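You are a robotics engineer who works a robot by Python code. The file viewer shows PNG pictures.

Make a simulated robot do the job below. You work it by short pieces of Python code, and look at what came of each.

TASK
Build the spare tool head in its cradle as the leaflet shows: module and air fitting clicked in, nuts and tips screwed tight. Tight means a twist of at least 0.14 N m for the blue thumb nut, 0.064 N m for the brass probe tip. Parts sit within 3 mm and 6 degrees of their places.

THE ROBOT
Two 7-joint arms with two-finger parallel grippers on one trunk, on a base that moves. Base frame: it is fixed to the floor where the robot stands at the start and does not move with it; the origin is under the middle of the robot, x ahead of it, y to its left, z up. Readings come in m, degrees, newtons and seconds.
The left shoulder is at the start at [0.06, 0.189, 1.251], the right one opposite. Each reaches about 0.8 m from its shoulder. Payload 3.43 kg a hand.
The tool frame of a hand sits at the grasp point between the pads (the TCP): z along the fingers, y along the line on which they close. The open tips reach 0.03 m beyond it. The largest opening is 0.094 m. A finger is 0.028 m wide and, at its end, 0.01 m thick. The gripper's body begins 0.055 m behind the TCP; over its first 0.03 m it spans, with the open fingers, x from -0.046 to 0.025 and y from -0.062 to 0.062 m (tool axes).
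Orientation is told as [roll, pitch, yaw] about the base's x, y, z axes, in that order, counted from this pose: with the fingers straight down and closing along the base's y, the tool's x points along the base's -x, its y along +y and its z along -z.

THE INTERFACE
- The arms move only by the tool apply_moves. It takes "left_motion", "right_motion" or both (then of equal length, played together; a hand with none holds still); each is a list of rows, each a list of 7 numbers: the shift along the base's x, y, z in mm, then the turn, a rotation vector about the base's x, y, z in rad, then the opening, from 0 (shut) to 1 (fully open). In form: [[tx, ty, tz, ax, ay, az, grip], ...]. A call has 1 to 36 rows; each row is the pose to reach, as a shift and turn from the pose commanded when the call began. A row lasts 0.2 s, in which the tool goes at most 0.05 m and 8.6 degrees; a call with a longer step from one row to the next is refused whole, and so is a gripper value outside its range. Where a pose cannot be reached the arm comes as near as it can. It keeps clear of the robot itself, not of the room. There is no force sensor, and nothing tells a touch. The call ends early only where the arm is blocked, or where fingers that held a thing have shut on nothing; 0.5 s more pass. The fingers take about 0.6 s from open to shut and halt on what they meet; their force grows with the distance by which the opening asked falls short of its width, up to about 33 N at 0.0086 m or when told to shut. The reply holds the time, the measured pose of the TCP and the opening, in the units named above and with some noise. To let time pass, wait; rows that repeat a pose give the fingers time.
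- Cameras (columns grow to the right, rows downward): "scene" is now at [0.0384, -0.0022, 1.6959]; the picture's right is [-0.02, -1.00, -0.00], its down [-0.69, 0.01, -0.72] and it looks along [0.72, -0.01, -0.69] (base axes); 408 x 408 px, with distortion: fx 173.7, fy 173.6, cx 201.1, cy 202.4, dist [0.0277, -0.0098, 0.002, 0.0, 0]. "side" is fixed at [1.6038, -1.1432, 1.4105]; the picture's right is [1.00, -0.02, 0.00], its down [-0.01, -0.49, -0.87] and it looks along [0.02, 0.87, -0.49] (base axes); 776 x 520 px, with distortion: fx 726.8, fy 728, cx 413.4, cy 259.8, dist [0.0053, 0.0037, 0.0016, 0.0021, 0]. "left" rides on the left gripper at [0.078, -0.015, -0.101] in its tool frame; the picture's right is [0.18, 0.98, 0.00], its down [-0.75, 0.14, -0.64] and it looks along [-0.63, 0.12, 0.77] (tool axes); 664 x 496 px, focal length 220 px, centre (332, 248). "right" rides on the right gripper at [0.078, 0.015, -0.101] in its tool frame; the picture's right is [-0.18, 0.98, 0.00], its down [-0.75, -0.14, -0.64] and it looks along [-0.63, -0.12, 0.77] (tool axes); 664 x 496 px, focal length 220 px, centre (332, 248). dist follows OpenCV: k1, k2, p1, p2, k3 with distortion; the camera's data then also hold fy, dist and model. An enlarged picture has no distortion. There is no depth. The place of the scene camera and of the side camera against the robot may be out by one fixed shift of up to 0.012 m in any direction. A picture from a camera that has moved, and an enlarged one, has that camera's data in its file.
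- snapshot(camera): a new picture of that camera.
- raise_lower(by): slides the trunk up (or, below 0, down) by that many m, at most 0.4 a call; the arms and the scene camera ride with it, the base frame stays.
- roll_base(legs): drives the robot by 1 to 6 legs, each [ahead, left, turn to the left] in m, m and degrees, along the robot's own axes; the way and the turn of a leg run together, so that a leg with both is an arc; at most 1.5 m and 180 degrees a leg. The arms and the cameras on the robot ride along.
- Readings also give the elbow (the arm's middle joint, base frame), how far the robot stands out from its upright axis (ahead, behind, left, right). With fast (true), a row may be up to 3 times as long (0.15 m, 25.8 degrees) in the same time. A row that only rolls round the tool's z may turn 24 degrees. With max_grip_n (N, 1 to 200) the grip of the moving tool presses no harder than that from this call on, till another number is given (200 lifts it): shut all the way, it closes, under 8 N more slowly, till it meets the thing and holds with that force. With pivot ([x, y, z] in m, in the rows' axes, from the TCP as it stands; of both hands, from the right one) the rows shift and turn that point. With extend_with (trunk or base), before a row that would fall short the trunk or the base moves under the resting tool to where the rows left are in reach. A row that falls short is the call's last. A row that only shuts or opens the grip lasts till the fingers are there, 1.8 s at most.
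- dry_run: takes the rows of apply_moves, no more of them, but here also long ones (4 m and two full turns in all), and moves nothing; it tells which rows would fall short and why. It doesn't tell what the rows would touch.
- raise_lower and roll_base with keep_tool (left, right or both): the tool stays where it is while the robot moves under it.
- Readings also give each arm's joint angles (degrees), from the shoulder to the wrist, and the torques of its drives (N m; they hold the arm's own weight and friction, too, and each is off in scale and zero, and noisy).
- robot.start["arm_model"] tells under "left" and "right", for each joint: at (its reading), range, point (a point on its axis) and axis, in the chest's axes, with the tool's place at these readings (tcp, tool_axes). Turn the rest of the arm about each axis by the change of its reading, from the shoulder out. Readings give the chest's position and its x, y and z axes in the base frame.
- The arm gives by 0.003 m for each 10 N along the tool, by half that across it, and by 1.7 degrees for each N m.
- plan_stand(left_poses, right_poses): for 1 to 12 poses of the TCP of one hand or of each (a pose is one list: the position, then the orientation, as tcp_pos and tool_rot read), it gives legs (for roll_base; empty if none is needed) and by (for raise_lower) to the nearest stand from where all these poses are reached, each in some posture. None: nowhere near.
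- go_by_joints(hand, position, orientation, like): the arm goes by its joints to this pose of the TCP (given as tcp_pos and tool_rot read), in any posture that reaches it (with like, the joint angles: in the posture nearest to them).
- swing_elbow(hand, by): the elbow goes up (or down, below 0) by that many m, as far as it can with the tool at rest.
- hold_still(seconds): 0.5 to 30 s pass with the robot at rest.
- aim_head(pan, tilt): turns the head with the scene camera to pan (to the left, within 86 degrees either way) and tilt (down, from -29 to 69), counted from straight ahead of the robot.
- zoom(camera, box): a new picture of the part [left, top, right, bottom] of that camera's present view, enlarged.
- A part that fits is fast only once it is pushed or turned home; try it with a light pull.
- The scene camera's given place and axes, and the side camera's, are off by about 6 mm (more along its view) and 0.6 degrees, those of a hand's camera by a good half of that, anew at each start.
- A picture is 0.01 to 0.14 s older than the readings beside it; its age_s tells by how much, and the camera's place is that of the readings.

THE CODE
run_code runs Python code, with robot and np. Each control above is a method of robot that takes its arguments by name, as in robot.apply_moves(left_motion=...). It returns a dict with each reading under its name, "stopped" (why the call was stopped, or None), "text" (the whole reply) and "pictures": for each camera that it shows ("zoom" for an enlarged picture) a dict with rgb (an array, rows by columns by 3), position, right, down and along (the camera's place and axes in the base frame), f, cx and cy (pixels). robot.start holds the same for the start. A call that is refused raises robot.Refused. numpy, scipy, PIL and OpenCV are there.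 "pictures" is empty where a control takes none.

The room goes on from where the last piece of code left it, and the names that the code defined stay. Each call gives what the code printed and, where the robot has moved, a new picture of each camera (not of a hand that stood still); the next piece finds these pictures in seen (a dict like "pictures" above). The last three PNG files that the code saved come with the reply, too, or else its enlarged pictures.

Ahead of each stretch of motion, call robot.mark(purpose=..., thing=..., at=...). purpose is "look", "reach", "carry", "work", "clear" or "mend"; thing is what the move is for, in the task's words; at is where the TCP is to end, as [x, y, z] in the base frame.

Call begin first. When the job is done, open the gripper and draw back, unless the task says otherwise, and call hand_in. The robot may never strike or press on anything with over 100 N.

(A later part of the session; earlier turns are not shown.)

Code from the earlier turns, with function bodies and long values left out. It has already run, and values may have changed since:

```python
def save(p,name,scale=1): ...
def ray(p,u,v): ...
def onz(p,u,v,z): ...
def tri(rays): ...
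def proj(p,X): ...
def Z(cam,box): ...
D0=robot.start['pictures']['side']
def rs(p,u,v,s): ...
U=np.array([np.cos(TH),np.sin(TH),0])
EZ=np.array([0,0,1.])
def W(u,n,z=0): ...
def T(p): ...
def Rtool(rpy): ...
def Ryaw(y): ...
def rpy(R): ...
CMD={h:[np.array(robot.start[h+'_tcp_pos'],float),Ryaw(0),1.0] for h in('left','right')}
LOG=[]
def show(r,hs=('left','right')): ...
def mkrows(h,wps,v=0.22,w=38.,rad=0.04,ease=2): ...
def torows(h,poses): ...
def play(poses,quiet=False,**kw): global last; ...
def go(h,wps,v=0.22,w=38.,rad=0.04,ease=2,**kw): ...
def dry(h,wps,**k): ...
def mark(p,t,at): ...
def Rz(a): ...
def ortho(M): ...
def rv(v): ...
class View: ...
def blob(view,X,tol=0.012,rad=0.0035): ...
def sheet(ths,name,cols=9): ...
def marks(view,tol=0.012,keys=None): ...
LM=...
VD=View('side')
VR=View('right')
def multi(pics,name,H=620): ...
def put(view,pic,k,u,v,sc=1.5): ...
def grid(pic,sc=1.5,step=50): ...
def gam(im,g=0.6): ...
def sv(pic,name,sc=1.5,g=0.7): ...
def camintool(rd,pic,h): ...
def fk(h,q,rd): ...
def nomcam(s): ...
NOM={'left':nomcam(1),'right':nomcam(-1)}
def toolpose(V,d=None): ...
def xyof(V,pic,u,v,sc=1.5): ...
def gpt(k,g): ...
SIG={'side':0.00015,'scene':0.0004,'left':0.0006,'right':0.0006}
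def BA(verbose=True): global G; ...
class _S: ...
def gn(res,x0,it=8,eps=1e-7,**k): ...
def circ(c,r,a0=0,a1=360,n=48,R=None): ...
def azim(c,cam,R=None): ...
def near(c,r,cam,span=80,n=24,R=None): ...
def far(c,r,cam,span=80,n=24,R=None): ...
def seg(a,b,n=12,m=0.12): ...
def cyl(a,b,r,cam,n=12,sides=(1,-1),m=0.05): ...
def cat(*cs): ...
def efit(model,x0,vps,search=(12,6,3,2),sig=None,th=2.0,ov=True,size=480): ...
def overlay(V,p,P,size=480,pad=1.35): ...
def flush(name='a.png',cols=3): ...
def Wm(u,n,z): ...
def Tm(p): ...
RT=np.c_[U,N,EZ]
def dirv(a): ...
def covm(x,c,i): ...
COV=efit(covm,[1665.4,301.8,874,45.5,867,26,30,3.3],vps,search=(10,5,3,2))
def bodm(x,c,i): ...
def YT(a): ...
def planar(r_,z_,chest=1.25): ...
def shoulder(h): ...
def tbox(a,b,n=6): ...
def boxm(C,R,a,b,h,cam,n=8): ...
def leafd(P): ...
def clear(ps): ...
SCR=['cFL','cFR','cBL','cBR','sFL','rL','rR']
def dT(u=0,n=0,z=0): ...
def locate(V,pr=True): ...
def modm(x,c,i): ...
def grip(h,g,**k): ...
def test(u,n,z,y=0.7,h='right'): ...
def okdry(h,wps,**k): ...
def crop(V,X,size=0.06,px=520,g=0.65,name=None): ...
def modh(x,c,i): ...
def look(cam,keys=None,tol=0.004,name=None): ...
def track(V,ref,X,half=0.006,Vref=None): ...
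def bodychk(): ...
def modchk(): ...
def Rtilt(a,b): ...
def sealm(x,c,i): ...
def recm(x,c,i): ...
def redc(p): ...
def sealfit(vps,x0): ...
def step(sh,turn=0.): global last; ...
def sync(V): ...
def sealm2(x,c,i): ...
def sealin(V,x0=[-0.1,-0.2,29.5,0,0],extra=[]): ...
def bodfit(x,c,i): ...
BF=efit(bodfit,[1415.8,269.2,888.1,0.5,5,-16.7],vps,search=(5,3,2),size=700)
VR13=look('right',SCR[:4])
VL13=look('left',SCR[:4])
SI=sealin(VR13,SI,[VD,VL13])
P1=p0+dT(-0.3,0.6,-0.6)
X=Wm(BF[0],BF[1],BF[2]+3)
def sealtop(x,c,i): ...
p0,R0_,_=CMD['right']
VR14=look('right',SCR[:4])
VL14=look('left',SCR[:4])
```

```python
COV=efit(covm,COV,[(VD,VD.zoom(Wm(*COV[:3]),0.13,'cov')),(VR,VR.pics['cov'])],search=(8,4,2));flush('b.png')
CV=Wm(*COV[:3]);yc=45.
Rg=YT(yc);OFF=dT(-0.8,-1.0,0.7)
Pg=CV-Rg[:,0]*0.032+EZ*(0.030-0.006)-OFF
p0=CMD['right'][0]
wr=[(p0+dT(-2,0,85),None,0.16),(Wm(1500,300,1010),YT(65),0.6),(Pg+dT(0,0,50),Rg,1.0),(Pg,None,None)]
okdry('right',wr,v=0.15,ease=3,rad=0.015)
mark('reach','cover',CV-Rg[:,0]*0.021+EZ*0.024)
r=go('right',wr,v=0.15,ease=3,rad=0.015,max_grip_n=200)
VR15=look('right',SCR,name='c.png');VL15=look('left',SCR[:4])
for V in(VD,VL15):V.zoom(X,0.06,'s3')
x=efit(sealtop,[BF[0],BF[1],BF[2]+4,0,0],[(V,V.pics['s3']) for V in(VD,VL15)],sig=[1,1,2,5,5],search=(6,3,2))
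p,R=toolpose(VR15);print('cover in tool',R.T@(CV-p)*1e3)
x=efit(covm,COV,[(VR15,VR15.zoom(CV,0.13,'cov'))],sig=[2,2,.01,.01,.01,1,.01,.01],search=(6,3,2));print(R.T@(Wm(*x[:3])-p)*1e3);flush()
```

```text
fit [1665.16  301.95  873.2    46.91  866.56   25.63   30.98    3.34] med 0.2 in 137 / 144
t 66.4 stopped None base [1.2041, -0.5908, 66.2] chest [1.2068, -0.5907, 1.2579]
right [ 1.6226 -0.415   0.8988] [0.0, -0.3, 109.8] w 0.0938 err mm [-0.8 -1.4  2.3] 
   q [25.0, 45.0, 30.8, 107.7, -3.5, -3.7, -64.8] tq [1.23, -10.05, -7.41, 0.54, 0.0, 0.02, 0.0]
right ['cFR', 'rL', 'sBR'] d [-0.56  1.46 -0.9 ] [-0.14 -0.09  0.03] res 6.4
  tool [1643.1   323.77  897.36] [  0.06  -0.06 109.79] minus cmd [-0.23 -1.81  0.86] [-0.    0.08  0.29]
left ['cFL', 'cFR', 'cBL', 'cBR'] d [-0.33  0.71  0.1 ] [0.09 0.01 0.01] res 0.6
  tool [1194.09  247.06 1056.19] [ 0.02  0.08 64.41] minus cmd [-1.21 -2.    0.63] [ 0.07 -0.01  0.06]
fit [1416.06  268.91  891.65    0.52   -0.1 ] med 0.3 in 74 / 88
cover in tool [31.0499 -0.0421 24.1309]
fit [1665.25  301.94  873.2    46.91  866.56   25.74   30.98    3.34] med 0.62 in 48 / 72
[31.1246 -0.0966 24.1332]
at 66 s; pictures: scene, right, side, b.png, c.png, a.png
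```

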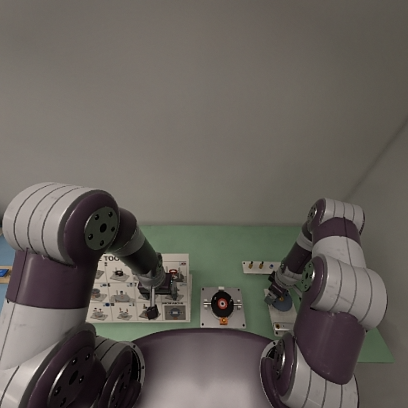

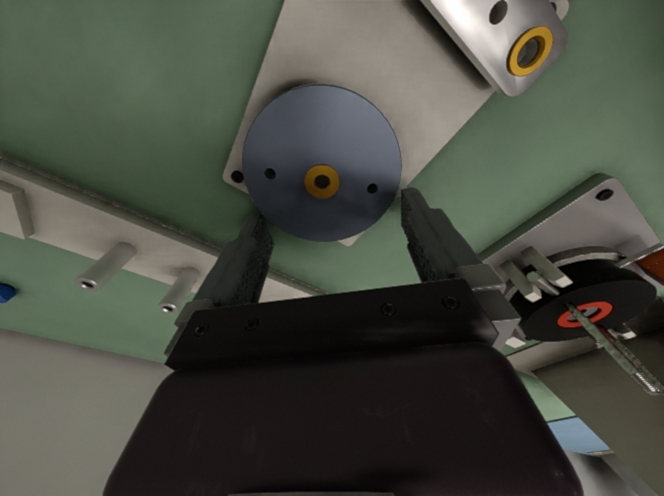

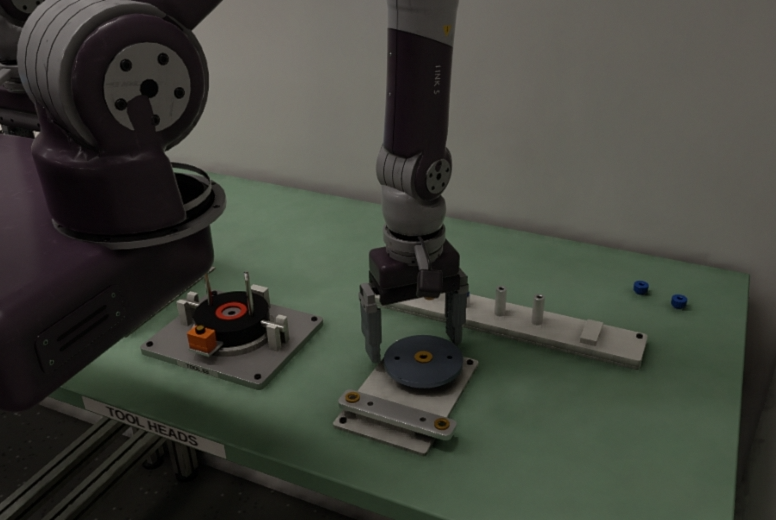

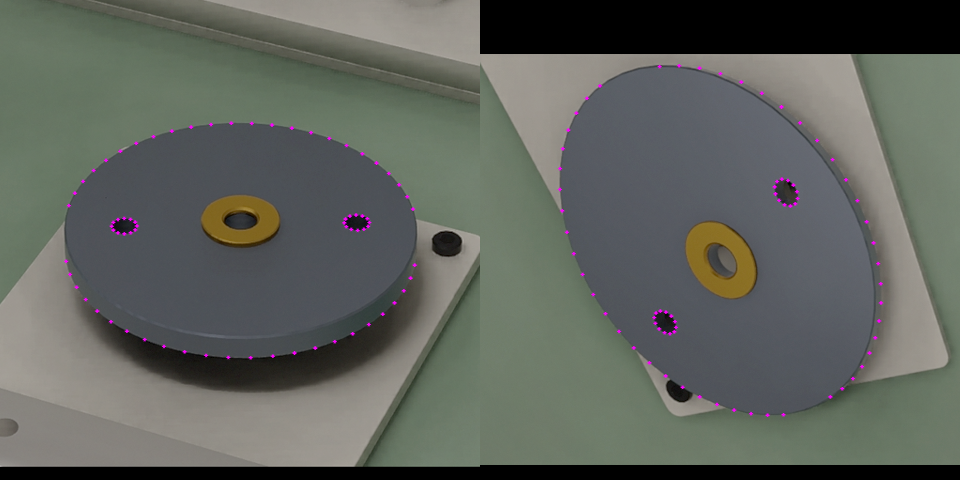

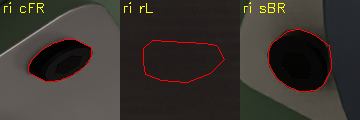

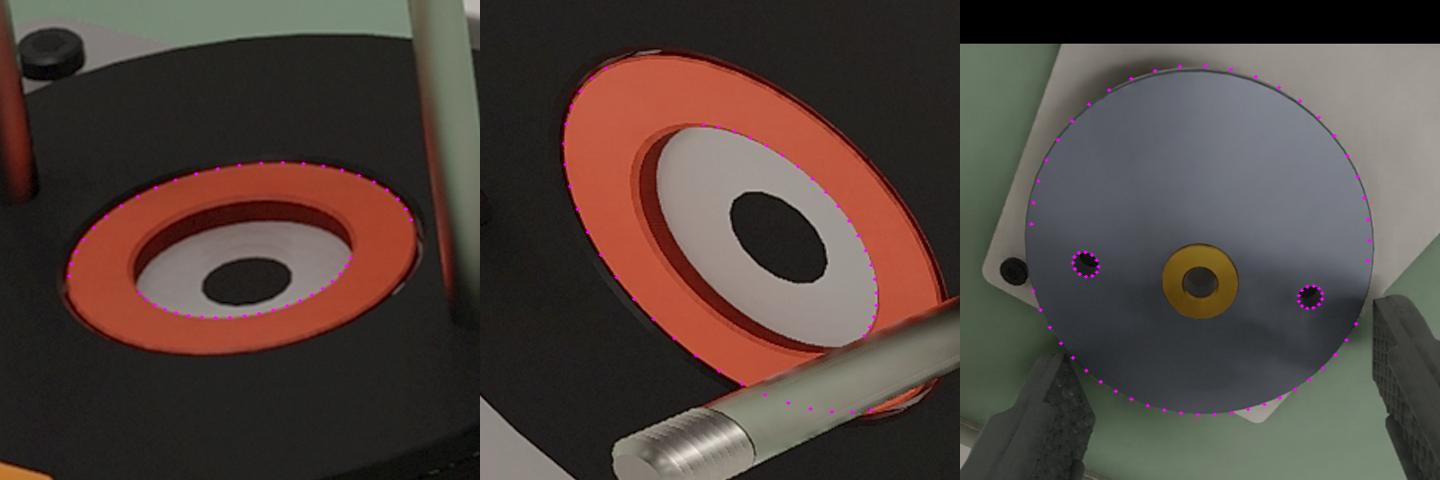

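```python
def look(cam,keys=None,tol=0.004,name=None):
    V=View(cam);ths=marks(V,tol,keys or SCR)
    for k in list(V.obs):
        if cam in NOM:
            (u,v),z=V.basepx(LM[k])
            if v>285 and 150<u<520:V.obs.pop(k)
    while True:
        locate(V,False)
        e={k:np.linalg.norm(V.nrm(LM[k])[0][0]-o)/SIG[cam]/(1+0.5*o@o) for k,o in V.obs.items()}
        if e and max(e.values())>2.5:V.obs.pop(max(e,key=e.get))
        else:break
    locate(V)
    if name:sheet(ths,name)
    return V
VR15.obs.pop('rL');locate(VR15);p,R=toolpose(VR15);c=R.T@(CV-p)*1e3;print(c)
VR15.zoom(Wm(1740,441,885),0.09,'sp')
p0,R0_,_=CMD['right'];P1=p0+R@np.array([c[0]-20,c[1],c[2]-24.2])/1e3
r=go('right',[(P1,None,None)],v=0.02,ease=1)
VR16=look('right',['cFR','sBR','sFL','cBR']);p,R=toolpose(VR16);c=R.T@(CV-p)*1e3;print(c)
if abs(c[1])<0.9 and c[0]<22.5:
    grip('right',0.0)
def covin(V,x0,extra=[],sig=[2,2,1,2,2,2],search=(8,4,2)):
    p,R=toolpose(V);Rf=R@np.diag([1,-1,-1.])
    def pose(x):return p+R@x[:3]/1e3,Rf@rv(np.radians([x[3],x[4],0]))@Rz(x[5])
    def m(x,c,i):
        C,Rr=pose(x);nz=Rr[:,2];d=Rr[:,0]*0.031
        return cat(far(C-nz*0.0005,0.04691,c,60,24,Rr),near(C-nz*0.00664,0.04691,c,40 if i==0 else 75,24,Rr),circ(C+d,0.00334,n=16,R=Rr),circ(C-d,0.00334,n=16,R=Rr))
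    X=p+R@np.array(x0[:3])/1e3
    x=efit(m,x0,[(V_,V_.zoom(X,0.13)) for V_ in [V]+extra],sig=sig,search=search);C,Rr=pose(x)
    print('world',Tm(C),'yaw',np.degrees(np.arctan2(*T(Rr[:,0])[1::-1])).round(2),'normal',T(Rr[:,2]));return x,C,Rr
VR17=look('right',['cFR','sBR','sFL','cBR'])
CI,C,Rr=covin(VR17,[c[0],0,c[2],0,0,25.63+45-0.3],[VD]);flush()
```

```text
right ['cFR', 'sBR'] d [-0.42  0.93 -0.74] [ 0.05 -0.02 -0.05] res 0.5
  tool [1643.2   323.62  897.79] [ -0.02  -0.24 109.71] minus cmd [-0.13 -1.96  1.29] [0.18 0.16 0.21]
[30.951  -0.0823 24.458 ]
t 68.0 stopped None base [1.2041, -0.5908, 66.2] chest [1.2067, -0.5907, 1.2579]
right [ 1.6254 -0.425   0.8992] [0.0, -0.3, 109.7] w 0.0938 err mm [-1.8 -1.1  3. ] 
   q [26.8, 44.5, 31.4, 108.0, -3.1, -4.1, -67.0] tq [0.05, -10.0, -7.21, 0.61, -0.01, 0.0, -0.02]
right ['cFR', 'sBR'] d [-0.   -0.65  0.12] [-0.03  0.    0.05] res 0.3
  tool [1650.76  317.2   897.85] [  0.04  -0.17 109.7 ] minus cmd [-0.4  -0.72  1.65] [0.1  0.15 0.2 ]
[21.0408  0.6581 24.5855]
t 69.3 stopped None base [1.2041, -0.5908, 66.2] chest [1.2067, -0.5907, 1.2579]
right [ 1.625  -0.4245  0.9   ] [-0.1, 0.2, 109.7] w 0.0001 err mm [-2.2 -0.6  3.8] 
   q [26.4, 44.2, 31.8, 107.8, 1.8, -3.9, -71.4] tq [0.69, -9.62, -7.53, 0.45, -0.13, 0.05, 0.02]
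right ['cFR', 'sBR'] d [-0.02  0.34  0.13] [ 0.03 -0.01  0.01] res 0.2
  tool [1649.55  316.79  898.18] [  0.02   0.11 109.67] minus cmd [-1.61 -1.13  1.98] [-0.09 -0.06  0.17]
fit [21.84  0.62 24.26  1.13 -0.42 68.16] med 0.27 in 14 / 160
world [1664.64  300.92  873.95] yaw 23.33 normal [-0.0202 -0.0072  0.9998]
at 69 s; pictures: scene, right, side, a.png
```

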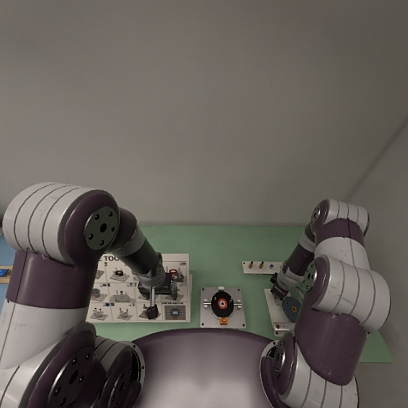

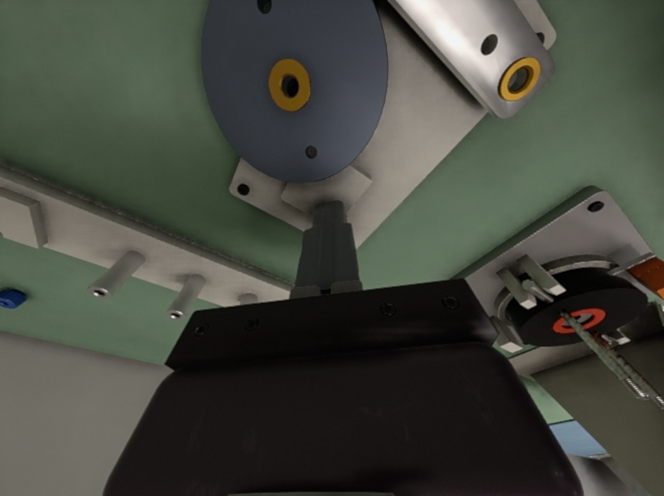

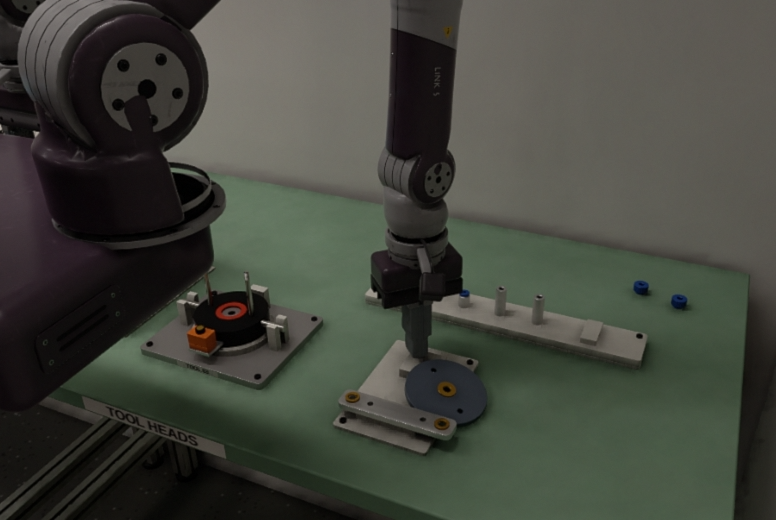

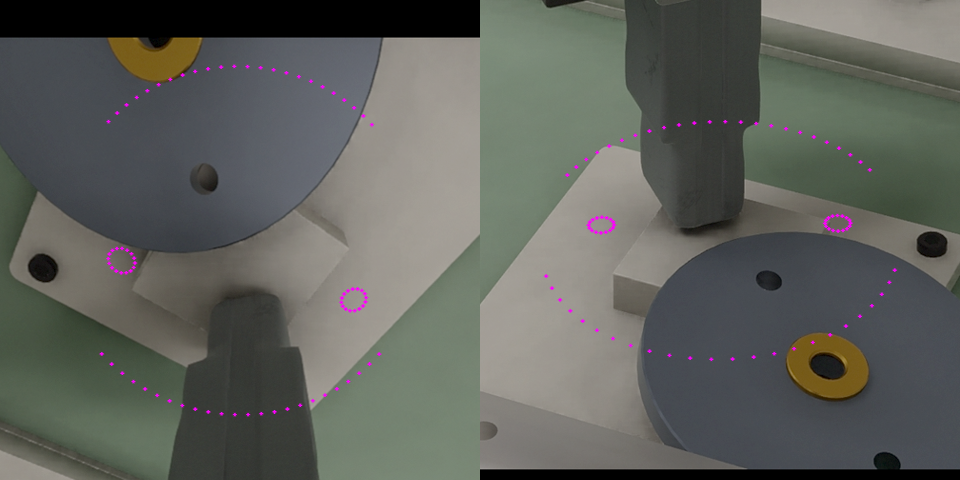

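```python
X=tri([VD.rayn(VD.xy(D0,[446.5,389])),VR17.rayn(VR17.xy(VR17.base,[290,85]))]);print(Tm(X[0]),X[1]);X=X[0]
h1=tri([VD.rayn(VD.xy(D0,[433.5,370])),VR17.rayn(VR17.xy(VR17.base,[311,151.5]))])[0]
h2=tri([VD.rayn(VD.xy(D0,[460,411])),VR17.rayn(VR17.xy(VR17.base,[265,4]))])[0];print(Tm(h1),Tm(h2))
sv(VD.zoom(X,0.15,'cov'),'a.png',1.8);sv(VR17.zoom(X,0.17,'cov'),'b.png',1.8)
print(LOG[-1][1]['text'])
```

```text
[1709.7   265.05  868.43] [2.2122502276851603e-05, 2.2122502276520488e-05]
[1685.85  284.18  873.83] [1733.    247.01  859.06]
time_s: 69.3
left_tcp_pos: [1.1832, -0.2919, 1.057]
left_tool_rot: [0.0, 0.0, 64.5]
left_grip_width: 0.0826
left_joint angles: [-13.3, 2.1, 35.2, 132.7, 0.4, 9.9, 10.8]
left_joint torques: [0.1, -7.8, -6.51, -0.48, 0.01, 0.05, -0.02]
left_elbow: [1.1334, -0.3592, 1.5227]
right_tcp_pos: [1.625, -0.4245, 0.9]
right_tool_rot: [-0.1, 0.2, 109.7]
right_grip_width: 0.0001
right_joint angles: [26.4, 44.2, 31.8, 107.8, 1.8, -3.9, -71.4]
right_joint torques: [0.69, -9.62, -7.53, 0.45, -0.13, 0.05, 0.02]
right_elbow: [1.6123, -0.4374, 1.3768]
right joints allow a turn about the tool's z of: [360.0, -260.0]
trunk travel left (down, up): [-0.827, 0.163]
robot x, y, heading: [1.2041, -0.5908, 66.2]
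stands out: [0.393, 0.261, 0.267, 0.383]
chest position: [1.2067, -0.5907, 1.2579]
chest axes: [[0.3997, 0.9167, -0.0011], [-0.9167, 0.3997, 0.0006], [0.001, 0.0008, 1.0]]
head pan, tilt: [-1.1, 43.5]
at 69 s; pictures: a.png, b.png
```

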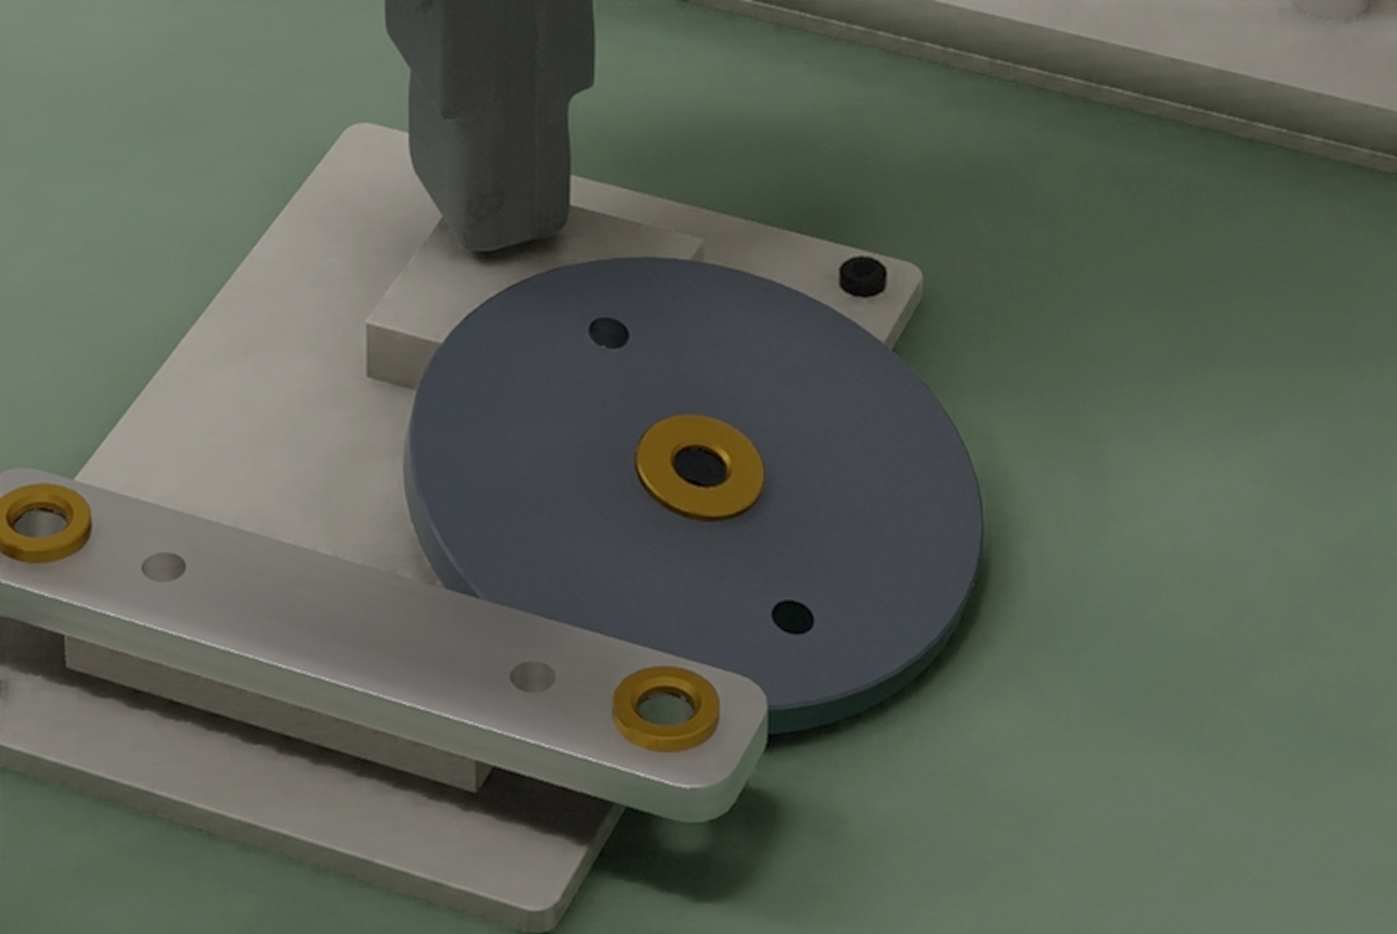

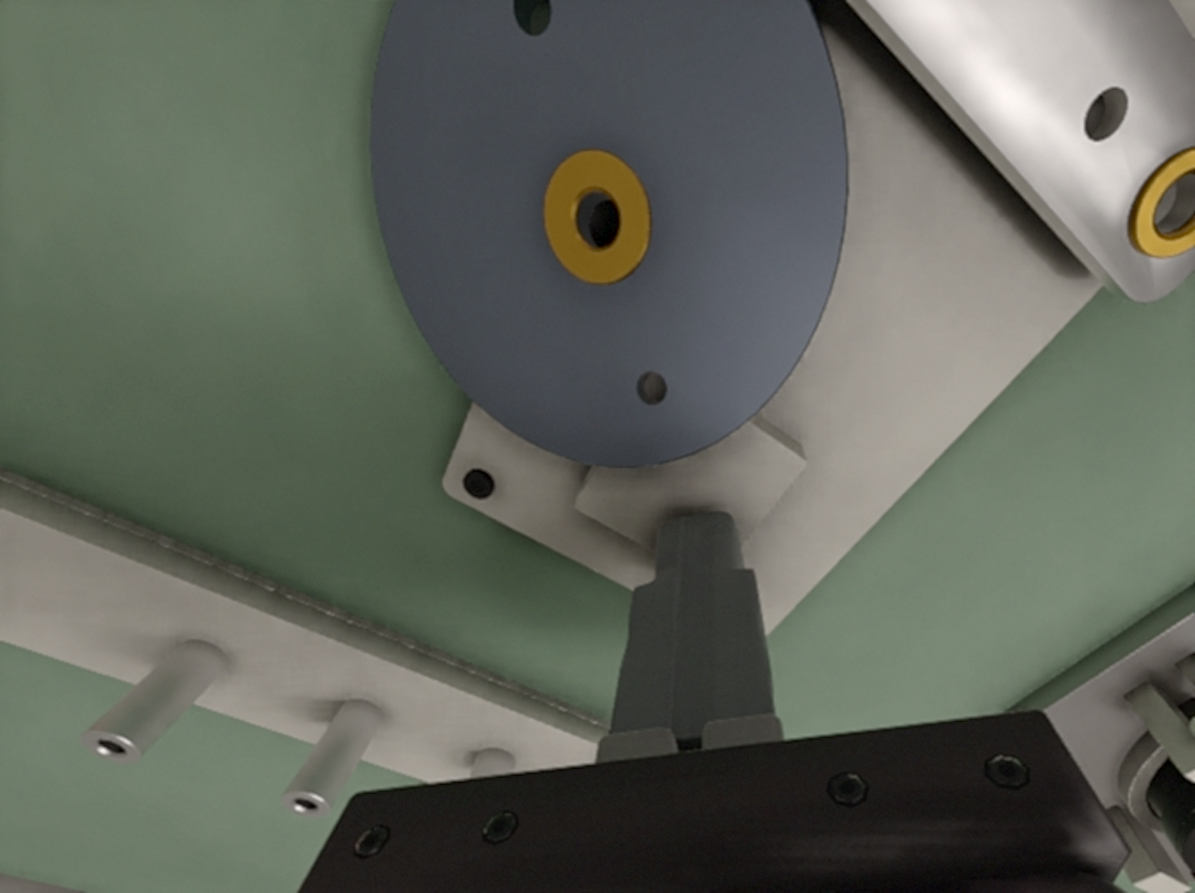

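```python
def covw(x,c,i):
    C=Wm(*x[:3]);Rr=Rtilt(x[3],x[4])@RT@Rz(x[5]);nz=Rr[:,2];d=Rr[:,0]*0.031
    return cat(far(C-nz*0.0005,0.04691,c,88,30,Rr),near(C-nz*0.00664,0.04691,c,70,24,Rr),circ(C+d,0.00334,n=16,R=Rr),circ(C-d,0.00334,n=16,R=Rr))
vps=[(VD,VD.pics['cov']),(VR17,VR17.pics['cov'])]
CW=efit(covw,[1709.4,265.5,866.6,8.5,11,-38],vps,sig=[5,5,5,5,5,5],search=(10,6,3,2))
Cc=Wm(*CW[:3]);Rc=Rtilt(CW[3],CW[4])@RT@Rz(CW[5]);print('normal',T(Rc[:,2]))
def bossm(x,c,i):
    nz=Rc[:,2];return cat(far(Cc+nz*x[0]/1e3,x[1]/1e3,c,80,20,Rc),near(Cc+nz*x[2]/1e3,x[1]/1e3,c,70,20,Rc))
efit(bossm,[1.2,10.2,0],[(V,V.zoom(Cc,0.03)) for V in(VD,VR17)],search=(5,3,2))
def barm(x,c,i):
    C=Wm(*x[:3]);R=RT@Rz(x[3]);P=lambda a,b,z:C+R@np.array([a,b,z])/1e3
    L=[circ(P(31*s,0,0),x[4]/1e3,n=14) for s in(1,-1)]+[far(P(x[5]*s,0,x[7]),x[6]/1e3,c,80,12) for s in(1,-1)]+[near(P(x[5]*s,0,0),x[6]/1e3,c,70,12) for s in(1,-1)]
    sg=-1 if (R.T@(c-C))[1]<0 else 1
    L+=[seg(P(-50,-sg*x[8],-0.3),P(50,-sg*x[8],-0.3)),seg(P(-50,sg*x[8],-x[9]),P(50,sg*x[8],-x[9]))]
    return cat(*L)
b=tri([VD.ray(VD.pics['cov'],163,566,1.8),VR17.ray(VR17.pics['cov'],1106,114,1.8)])[0];b2=VD.onz(VD.pics['cov'],532,677,b[2],1.8);print(Tm(b),Tm(b2))
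BAR=efit(barm,[*Tm((b+b2)/2),0.6,3.3,51,8,2,12,8],[(V,V.zoom(b+U*0.02*(V is VD),0.13,'bar')) for V in(VD,VR17)],sig=[2,2,2,2,1,3,2,2,3,3],search=(8,5,3,2))
for a,b in(((367,321),(806,461)),((703,239),(575,508))):print('block',Tm(tri([VD.ray(VD.pics['cov'],*a,1.8),VR17.ray(VR17.pics['cov'],*b,1.8)])[0]))
print('plate',Tm(VD.onz(VD.pics['cov'],367,376,0.8532,1.8)),Tm(VD.onz(VD.pics['cov'],922,275,0.8532,1.8)),Tm(VD.onz(VD.pics['cov'],560,905,0.8532,1.8)))
flush()
```

```text
fit [1709.31  265.61  867.2     3.78   13.16  -37.98] med 0.23 in 128 / 172
normal [ 0.2275 -0.0654  0.9716]
fit [ 1.67 10.3   0.9 ] med 0.48 in 64 / 80
[1645.06  203.87  873.11] [1706.93  204.38  873.11]
fit [1675.95  204.35  872.95    0.67    3.4    52.42    7.8     2.72   13.05
    6.98] med 0.24 in 142 / 200
block [1644.18  279.85  866.14]
block [1686.44  324.29  865.76]
plate [1643.04  281.34  853.2 ] [1719.05  345.94  853.2 ] [1721.66  181.32  853.2 ]
at 69 s; pictures: a.png
```

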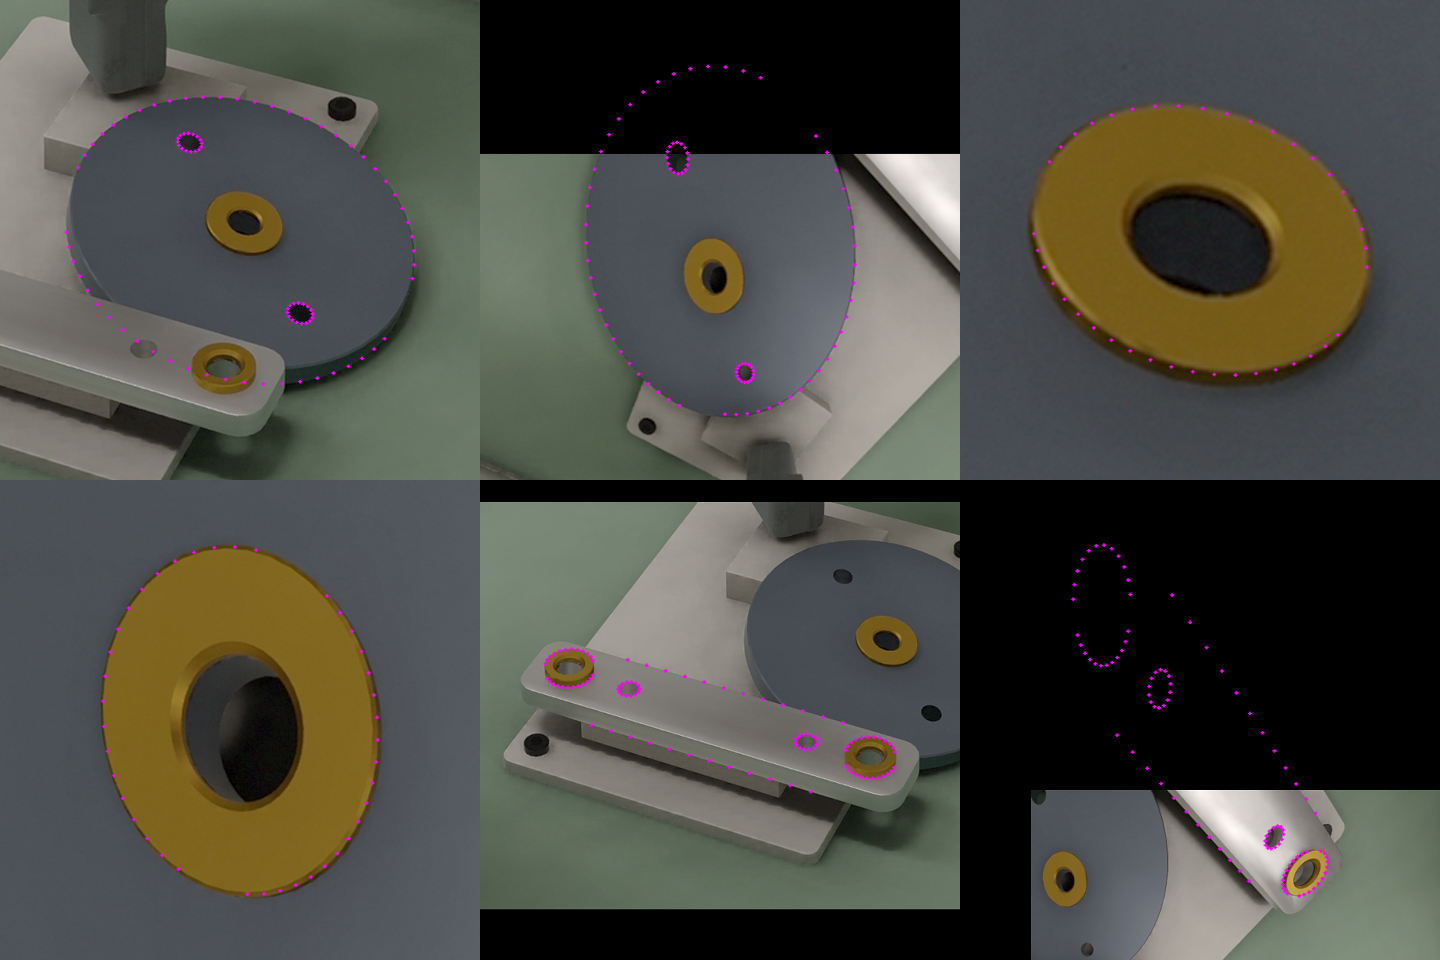

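```python
nz=Rc[:,2];Rg=Rtilt(CW[3],CW[4])@YT(44.8)
OFF=dT(-0.9,-1.2,1.5)
Pg=Cc+nz*0.0315-OFF
p0=CMD['right'][0]
wr=[(p0+dT(0,0,32),None,0.15),(Pg+nz*0.025,Rg,0.34),(Pg,None,None)]
okdry('right',wr,v=0.08,ease=3,rad=0.012)
mark('mend','cover',Pg)
r=go('right',wr,v=0.08,ease=3,rad=0.012)
VR18=look('right',['cFR','sBR','sFL','cBR','cFL','rR'])
p,R=toolpose(VR18);c=R.T@(Cc-p)*1e3;print(c,R.T@nz)
Rf=R@np.diag([1,-1,-1.]);a=Rf.T@Rc[:,0]
CI,C,Rr=covin(VR18,[*c,0,0,np.degrees(np.arctan2(a[1],a[0]))],[VD]);crop(VR18,Cc,0.05,480);flush()
```

```text
t 72.1 stopped None base [1.2041, -0.5908, 66.2] chest [1.2059, -0.5903, 1.2585]
right [ 1.663  -0.5038  0.8975] [6.9, -11.9, 108.5] w 0.0319 err mm [-1.1 -3.4  1.2] 
   q [52.0, 68.4, -10.0, 127.9, -96.3, -11.4, 0.9] tq [0.46, -10.76, -6.66, 0.91, -0.04, -0.16, -0.03]
right ['cFR', 'sFL', 'rR'] d [-0.58 -0.15 -0.54] [-0.06 -0.03 -0.01] res 0.8
  tool [1717.65  262.82  897.1 ] [  6.82 -11.89 108.45] minus cmd [ 0.27 -1.93  0.8 ] [-0.07  0.01 -0.13]
[-1.4668  0.373  31.1317] [ 0.0005  0.0004 -1.    ]
fit [-1.38  0.22 31.28  0.2  -0.05  7.37] med 0.45 in 98 / 160
world [1709.44  265.66  867.01] yaw -38.55 normal [ 0.2245 -0.0668  0.9722]
at 72 s; pictures: scene, right, side, a.png
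```

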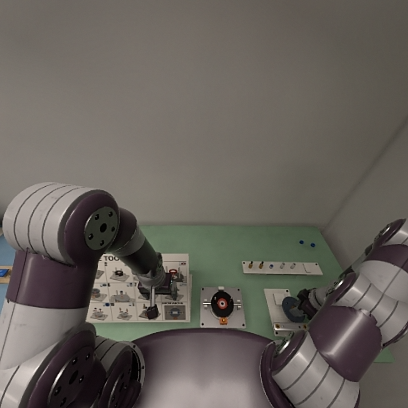

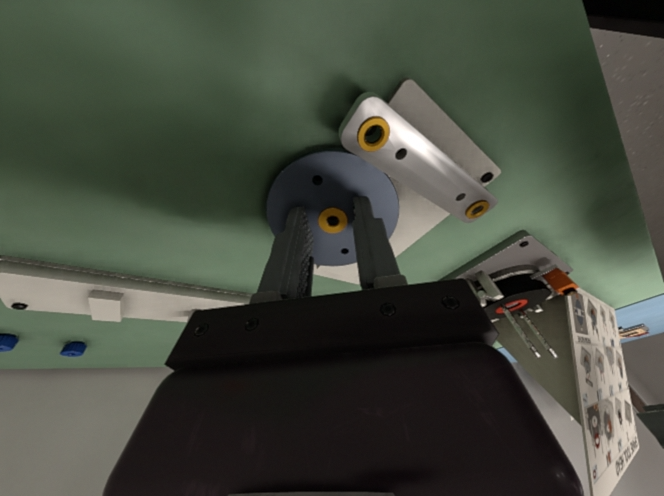

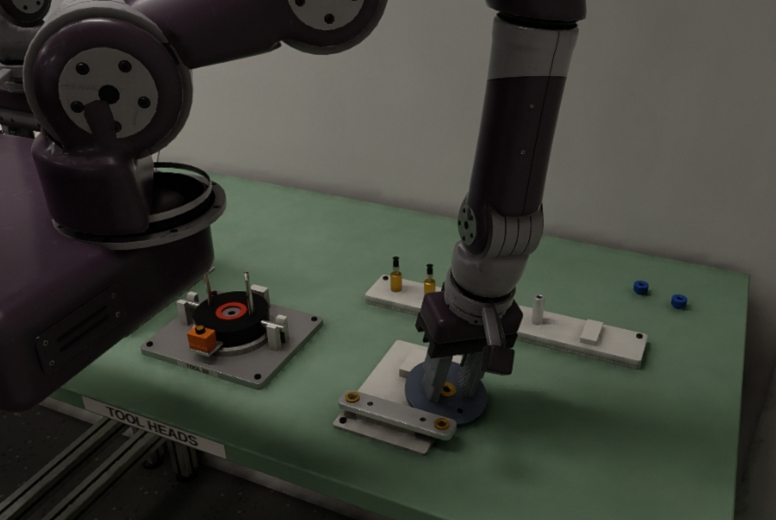

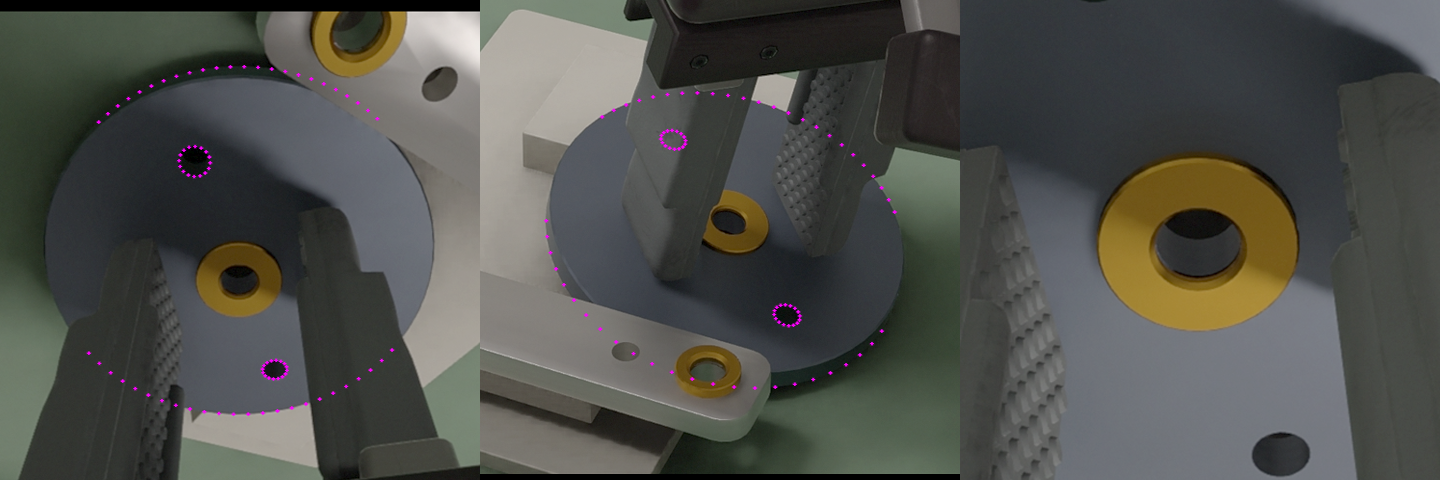

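```python
p0,R0_,_=CMD['right'];P1=p0+R@np.array([-1.0,0.3,2.2])/1e3
mark('mend','cover',P1)
r=play({'right':[((p0+P1)/2,R0_,0.28),(P1,R0_,0.28),(P1,R0_,0.28),(P1,R0_,0.0)]},max_grip_n=15)
VR19=look('right',['cFR','sFL','rR'])
CI,C,Rr=covin(VR19,[-0.4,0,30.1,0,0,CI[5]],[VD]);crop(VR19,Cc,0.05,480);flush()
```

```text
t 73.5 stopped None base [1.2041, -0.5908, 66.2] chest [1.2056, -0.5906, 1.2585]
right [ 1.6623 -0.5013  0.8976] [6.9, -12.0, 108.3] w 0.0208 err mm [-0.8 -2.1  3.2] 
   q [51.7, 68.6, -9.9, 127.8, -96.2, -11.5, 1.1] tq [-0.21, -9.58, -6.07, 0.68, -0.05, -0.44, -0.04]
right ['cFR', 'sFL', 'rR'] d [-0.9   0.65  0.55] [-0.01  0.08 -0.06] res 0.9
  tool [1715.93  263.21  896.35] [  6.92 -11.99 108.35] minus cmd [-0.06 -2.17  1.95] [-0.06  0.14 -0.21]
fit [ 0.07 -0.02 30.14  0.05 -0.22  6.36] med 0.23 in 85 / 160
world [1709.07  265.14  867.06] yaw -39.66 normal [ 0.2265 -0.0631  0.972 ]
at 74 s; pictures: scene, right, side, a.png
```

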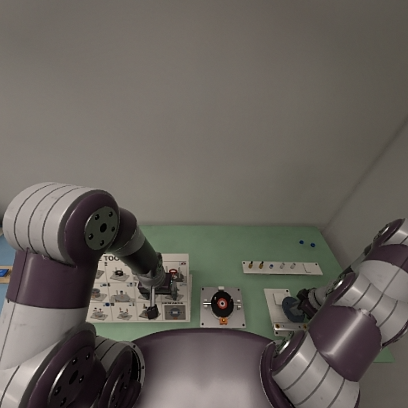

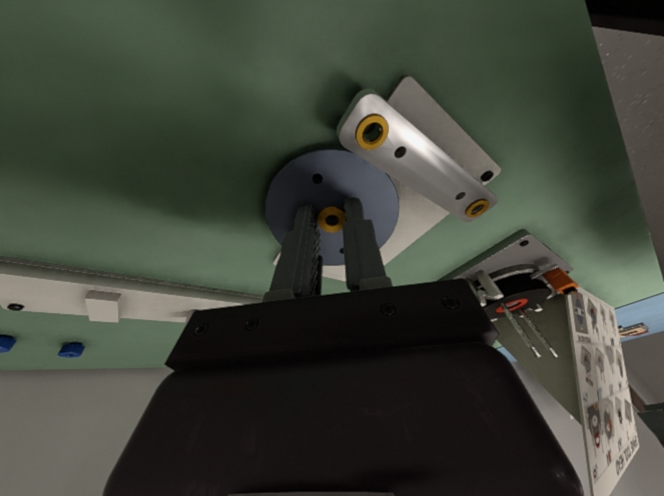

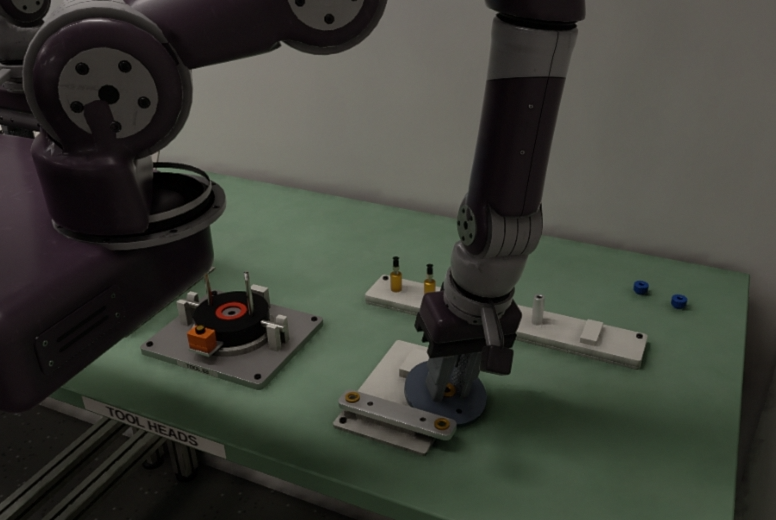

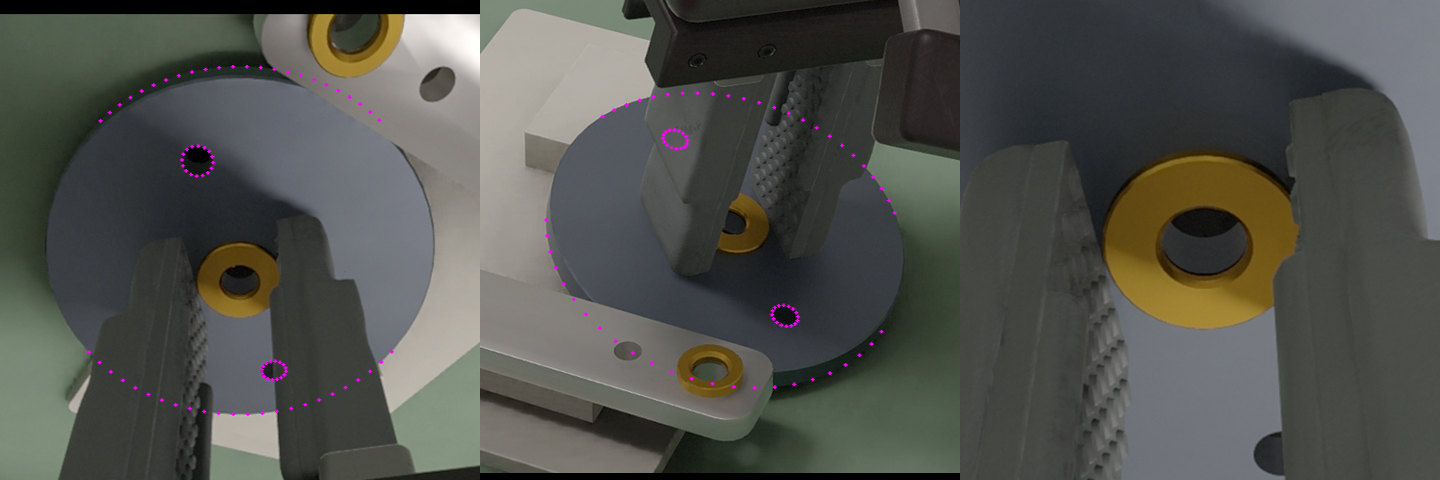

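```python
p0=CMD['right'][0]
mark('carry','cover',Wm(BF[0],BF[1],929))
r=go('right',[(p0+dT(0.5,0,3),None,None),(p0+dT(1,3,11),None,None)],v=0.015,rad=0.002,ease=1)
VR20=look('right',['cFR','sFL','rR'])
CI,C,Rr=covin(VR20,CI,[VD]);crop(VR20,C,0.05,480);flush()
```

```text
STOPPED time_s: 74.8
left_tcp_pos: [1.1844, -0.2918, 1.0573]
left_tool_rot: [0.0, 0.0, 64.5]
left_grip_width: 0.0826
left_joint angles: [-13.3, 2.0, 35.2, 132.7, 0.4, 9.9, 10.8]
left_joint torques: [0.17, -7.92, -6.57, -0.28, 0.06, 0.08, -0.05]
left_elbow: [1.1334, -0.3592, 1.5227]
right_tcp_pos: [1.6627, -0.4991, 0.9045]
right_tool_rot: [6.8, -11.7, 108.7]
right_grip_width: 0.0
right_joint angles: [51.2, 67.4, -10.4, 128.5, -99.9, -11.4, 5.2]
right_joint torques: [1.03, -10.18, -6.98, 0.58, -0.08, -0.28, 0.01]
right_elbow: [1.6917, -0.5337, 1.3765]
right joints allow a turn about the tool's z of: [160.0, -240.0]
trunk travel left (down, up): [-0.831, 0.159]
robot x, y, heading: [1.2041, -0.5908, 66.2]
stands out: [0.325, 0.261, 0.266, 0.505]
chest position: [1.2059, -0.5901, 1.2585]
chest axes: [[0.3997, 0.9167, -0.001], [-0.9167, 0.3997, 0.0011], [0.0014, 0.0005, 1.0]]
head pan, tilt: [-1.1, 43.5]
stopped in row 4 (right hand): the held thing left the tool; the commanded pose is now the measured one
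t 74.8 stopped stopped in row 4 (right hand): the held thing left the tool; the commanded pose is now the measured one base [1.2041, -0.5908, 66.2] chest [1.2059, -0.5901, 1.2585]
right [ 1.6627 -0.4991  0.9045] [6.8, -11.7, 108.7] w 0.0 err mm [-2.6 -2.2 -0.9] 
   q [51.2, 67.4, -10.4, 128.5, -99.9, -11.4, 5.2] tq [1.03, -10.18, -6.98, 0.58, -0.08, -0.28, 0.01]
right ['cFR', 'sFL', 'rR'] d [-0.9  -0.02  0.18] [-0.05  0.03 -0.05] res 1.0
  tool [1715.94  266.43  903.47] [  6.86 -11.69 108.74] minus cmd [-1.05 -1.95 -1.93] [-0.24 -0.1   0.17]
fit [-1.11 -0.18 32.69  3.69 -1.36  4.98] med 0.73 in 14 / 160
world [1707.92  269.32  871.89] yaw -40.57 normal [ 0.1646 -0.0895  0.9823]
at 75 s; pictures: scene, right, side, a.png
```

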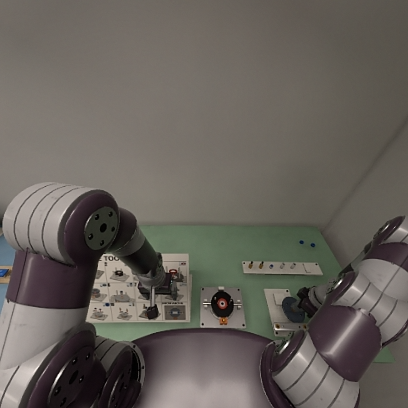

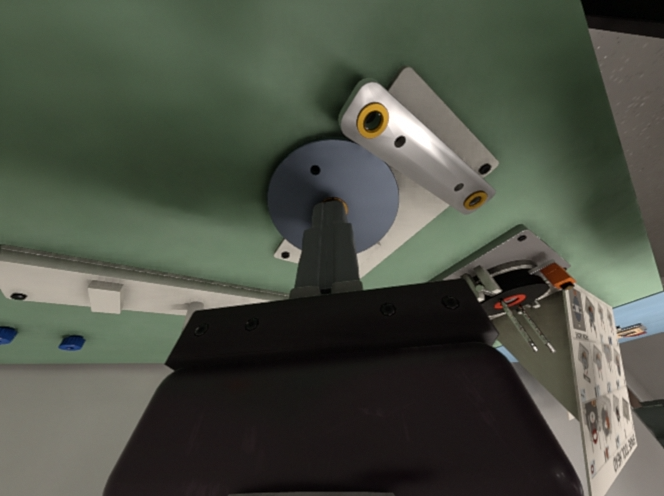

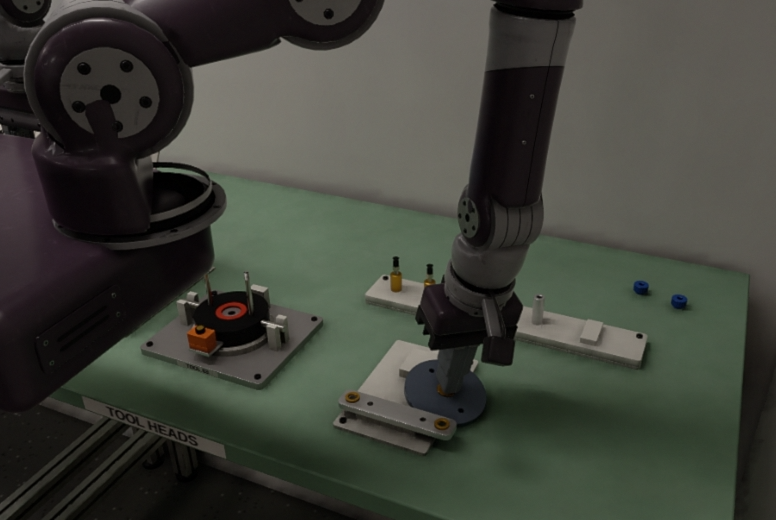

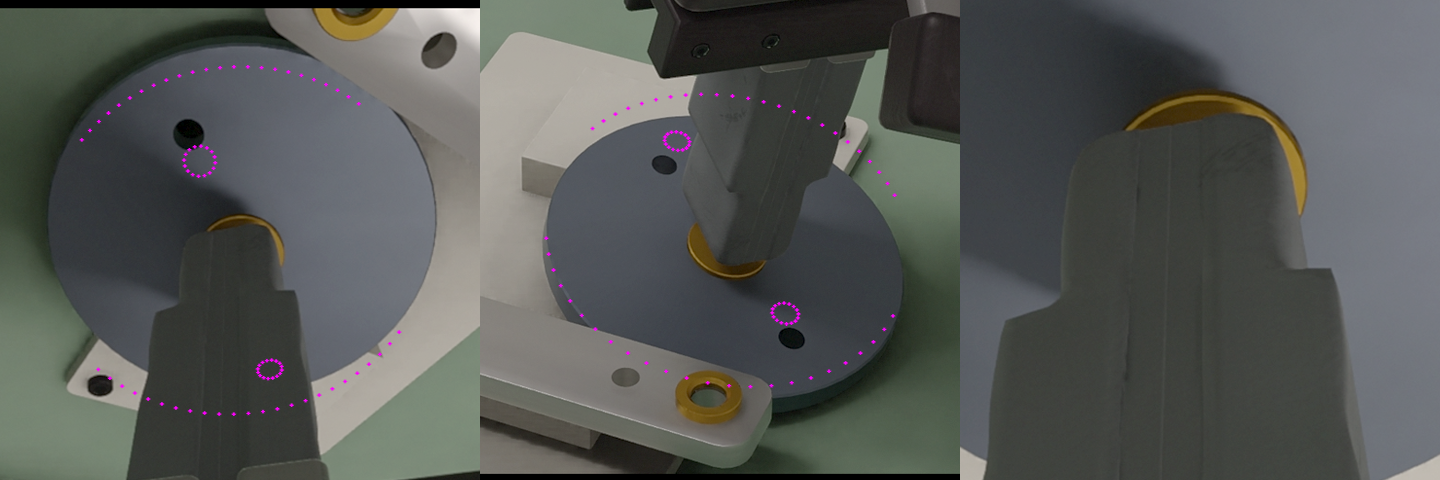

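```python
sync(VR20);CMD['right'][2]=0.0
CW=efit(covw,CW,[(VD,VD.zoom(Cc,0.15)),(VR20,VR20.zoom(Cc,0.15))],sig=[3,3,3,3,3,3],search=(8,5,3,2),ov=False)
p0=CMD['right'][0];Rp=YT(96)
Ps=Wm(1638,253,886.3)
wr=[(p0+dT(-5,0,28),None,0.1),(Ps+dT(0,0,42),Rp,0.15),(Ps,None,None)]
okdry('right',wr+[(Wm(1712,261,886.3),None,None)],v=0.08,ease=3,rad=0.012)
mark('mend','cover',Wm(1712,261,886.3))
r=go('right',wr,v=0.08,ease=3,rad=0.012,max_grip_n=200)
VR21=look('right',SCR)
crop(VD,Wm(1680,260,870),0.16,700);flush()
```

```text
fit [1708.63  265.64  866.75    3.86   13.3   -34.25] med 0.31 in 96 / 172
t 78.1 stopped None base [1.2041, -0.5908, 66.2] chest [1.2057, -0.5909, 1.2578]
right [ 1.5872 -0.4777  0.8865] [0.2, -0.2, 160.7] w 0.0129 err mm [-0.2 -0.9  0.2] 
   q [30.5, 15.0, 80.0, 85.7, -23.5, -0.4, -101.2] tq [0.32, -7.31, -7.46, 0.12, -0.07, 0.03, 0.02]
right ['sBR'] d [-0.53  0.04  0.07] [0.   0.02 0.02] res 0.2
  tool [1636.84  251.36  886.97] [  0.13  -0.25 160.66] minus cmd [-1.16 -1.64  0.67] [-0.16  0.23  0.16]
at 78 s; pictures: scene, right, side, a.png
```

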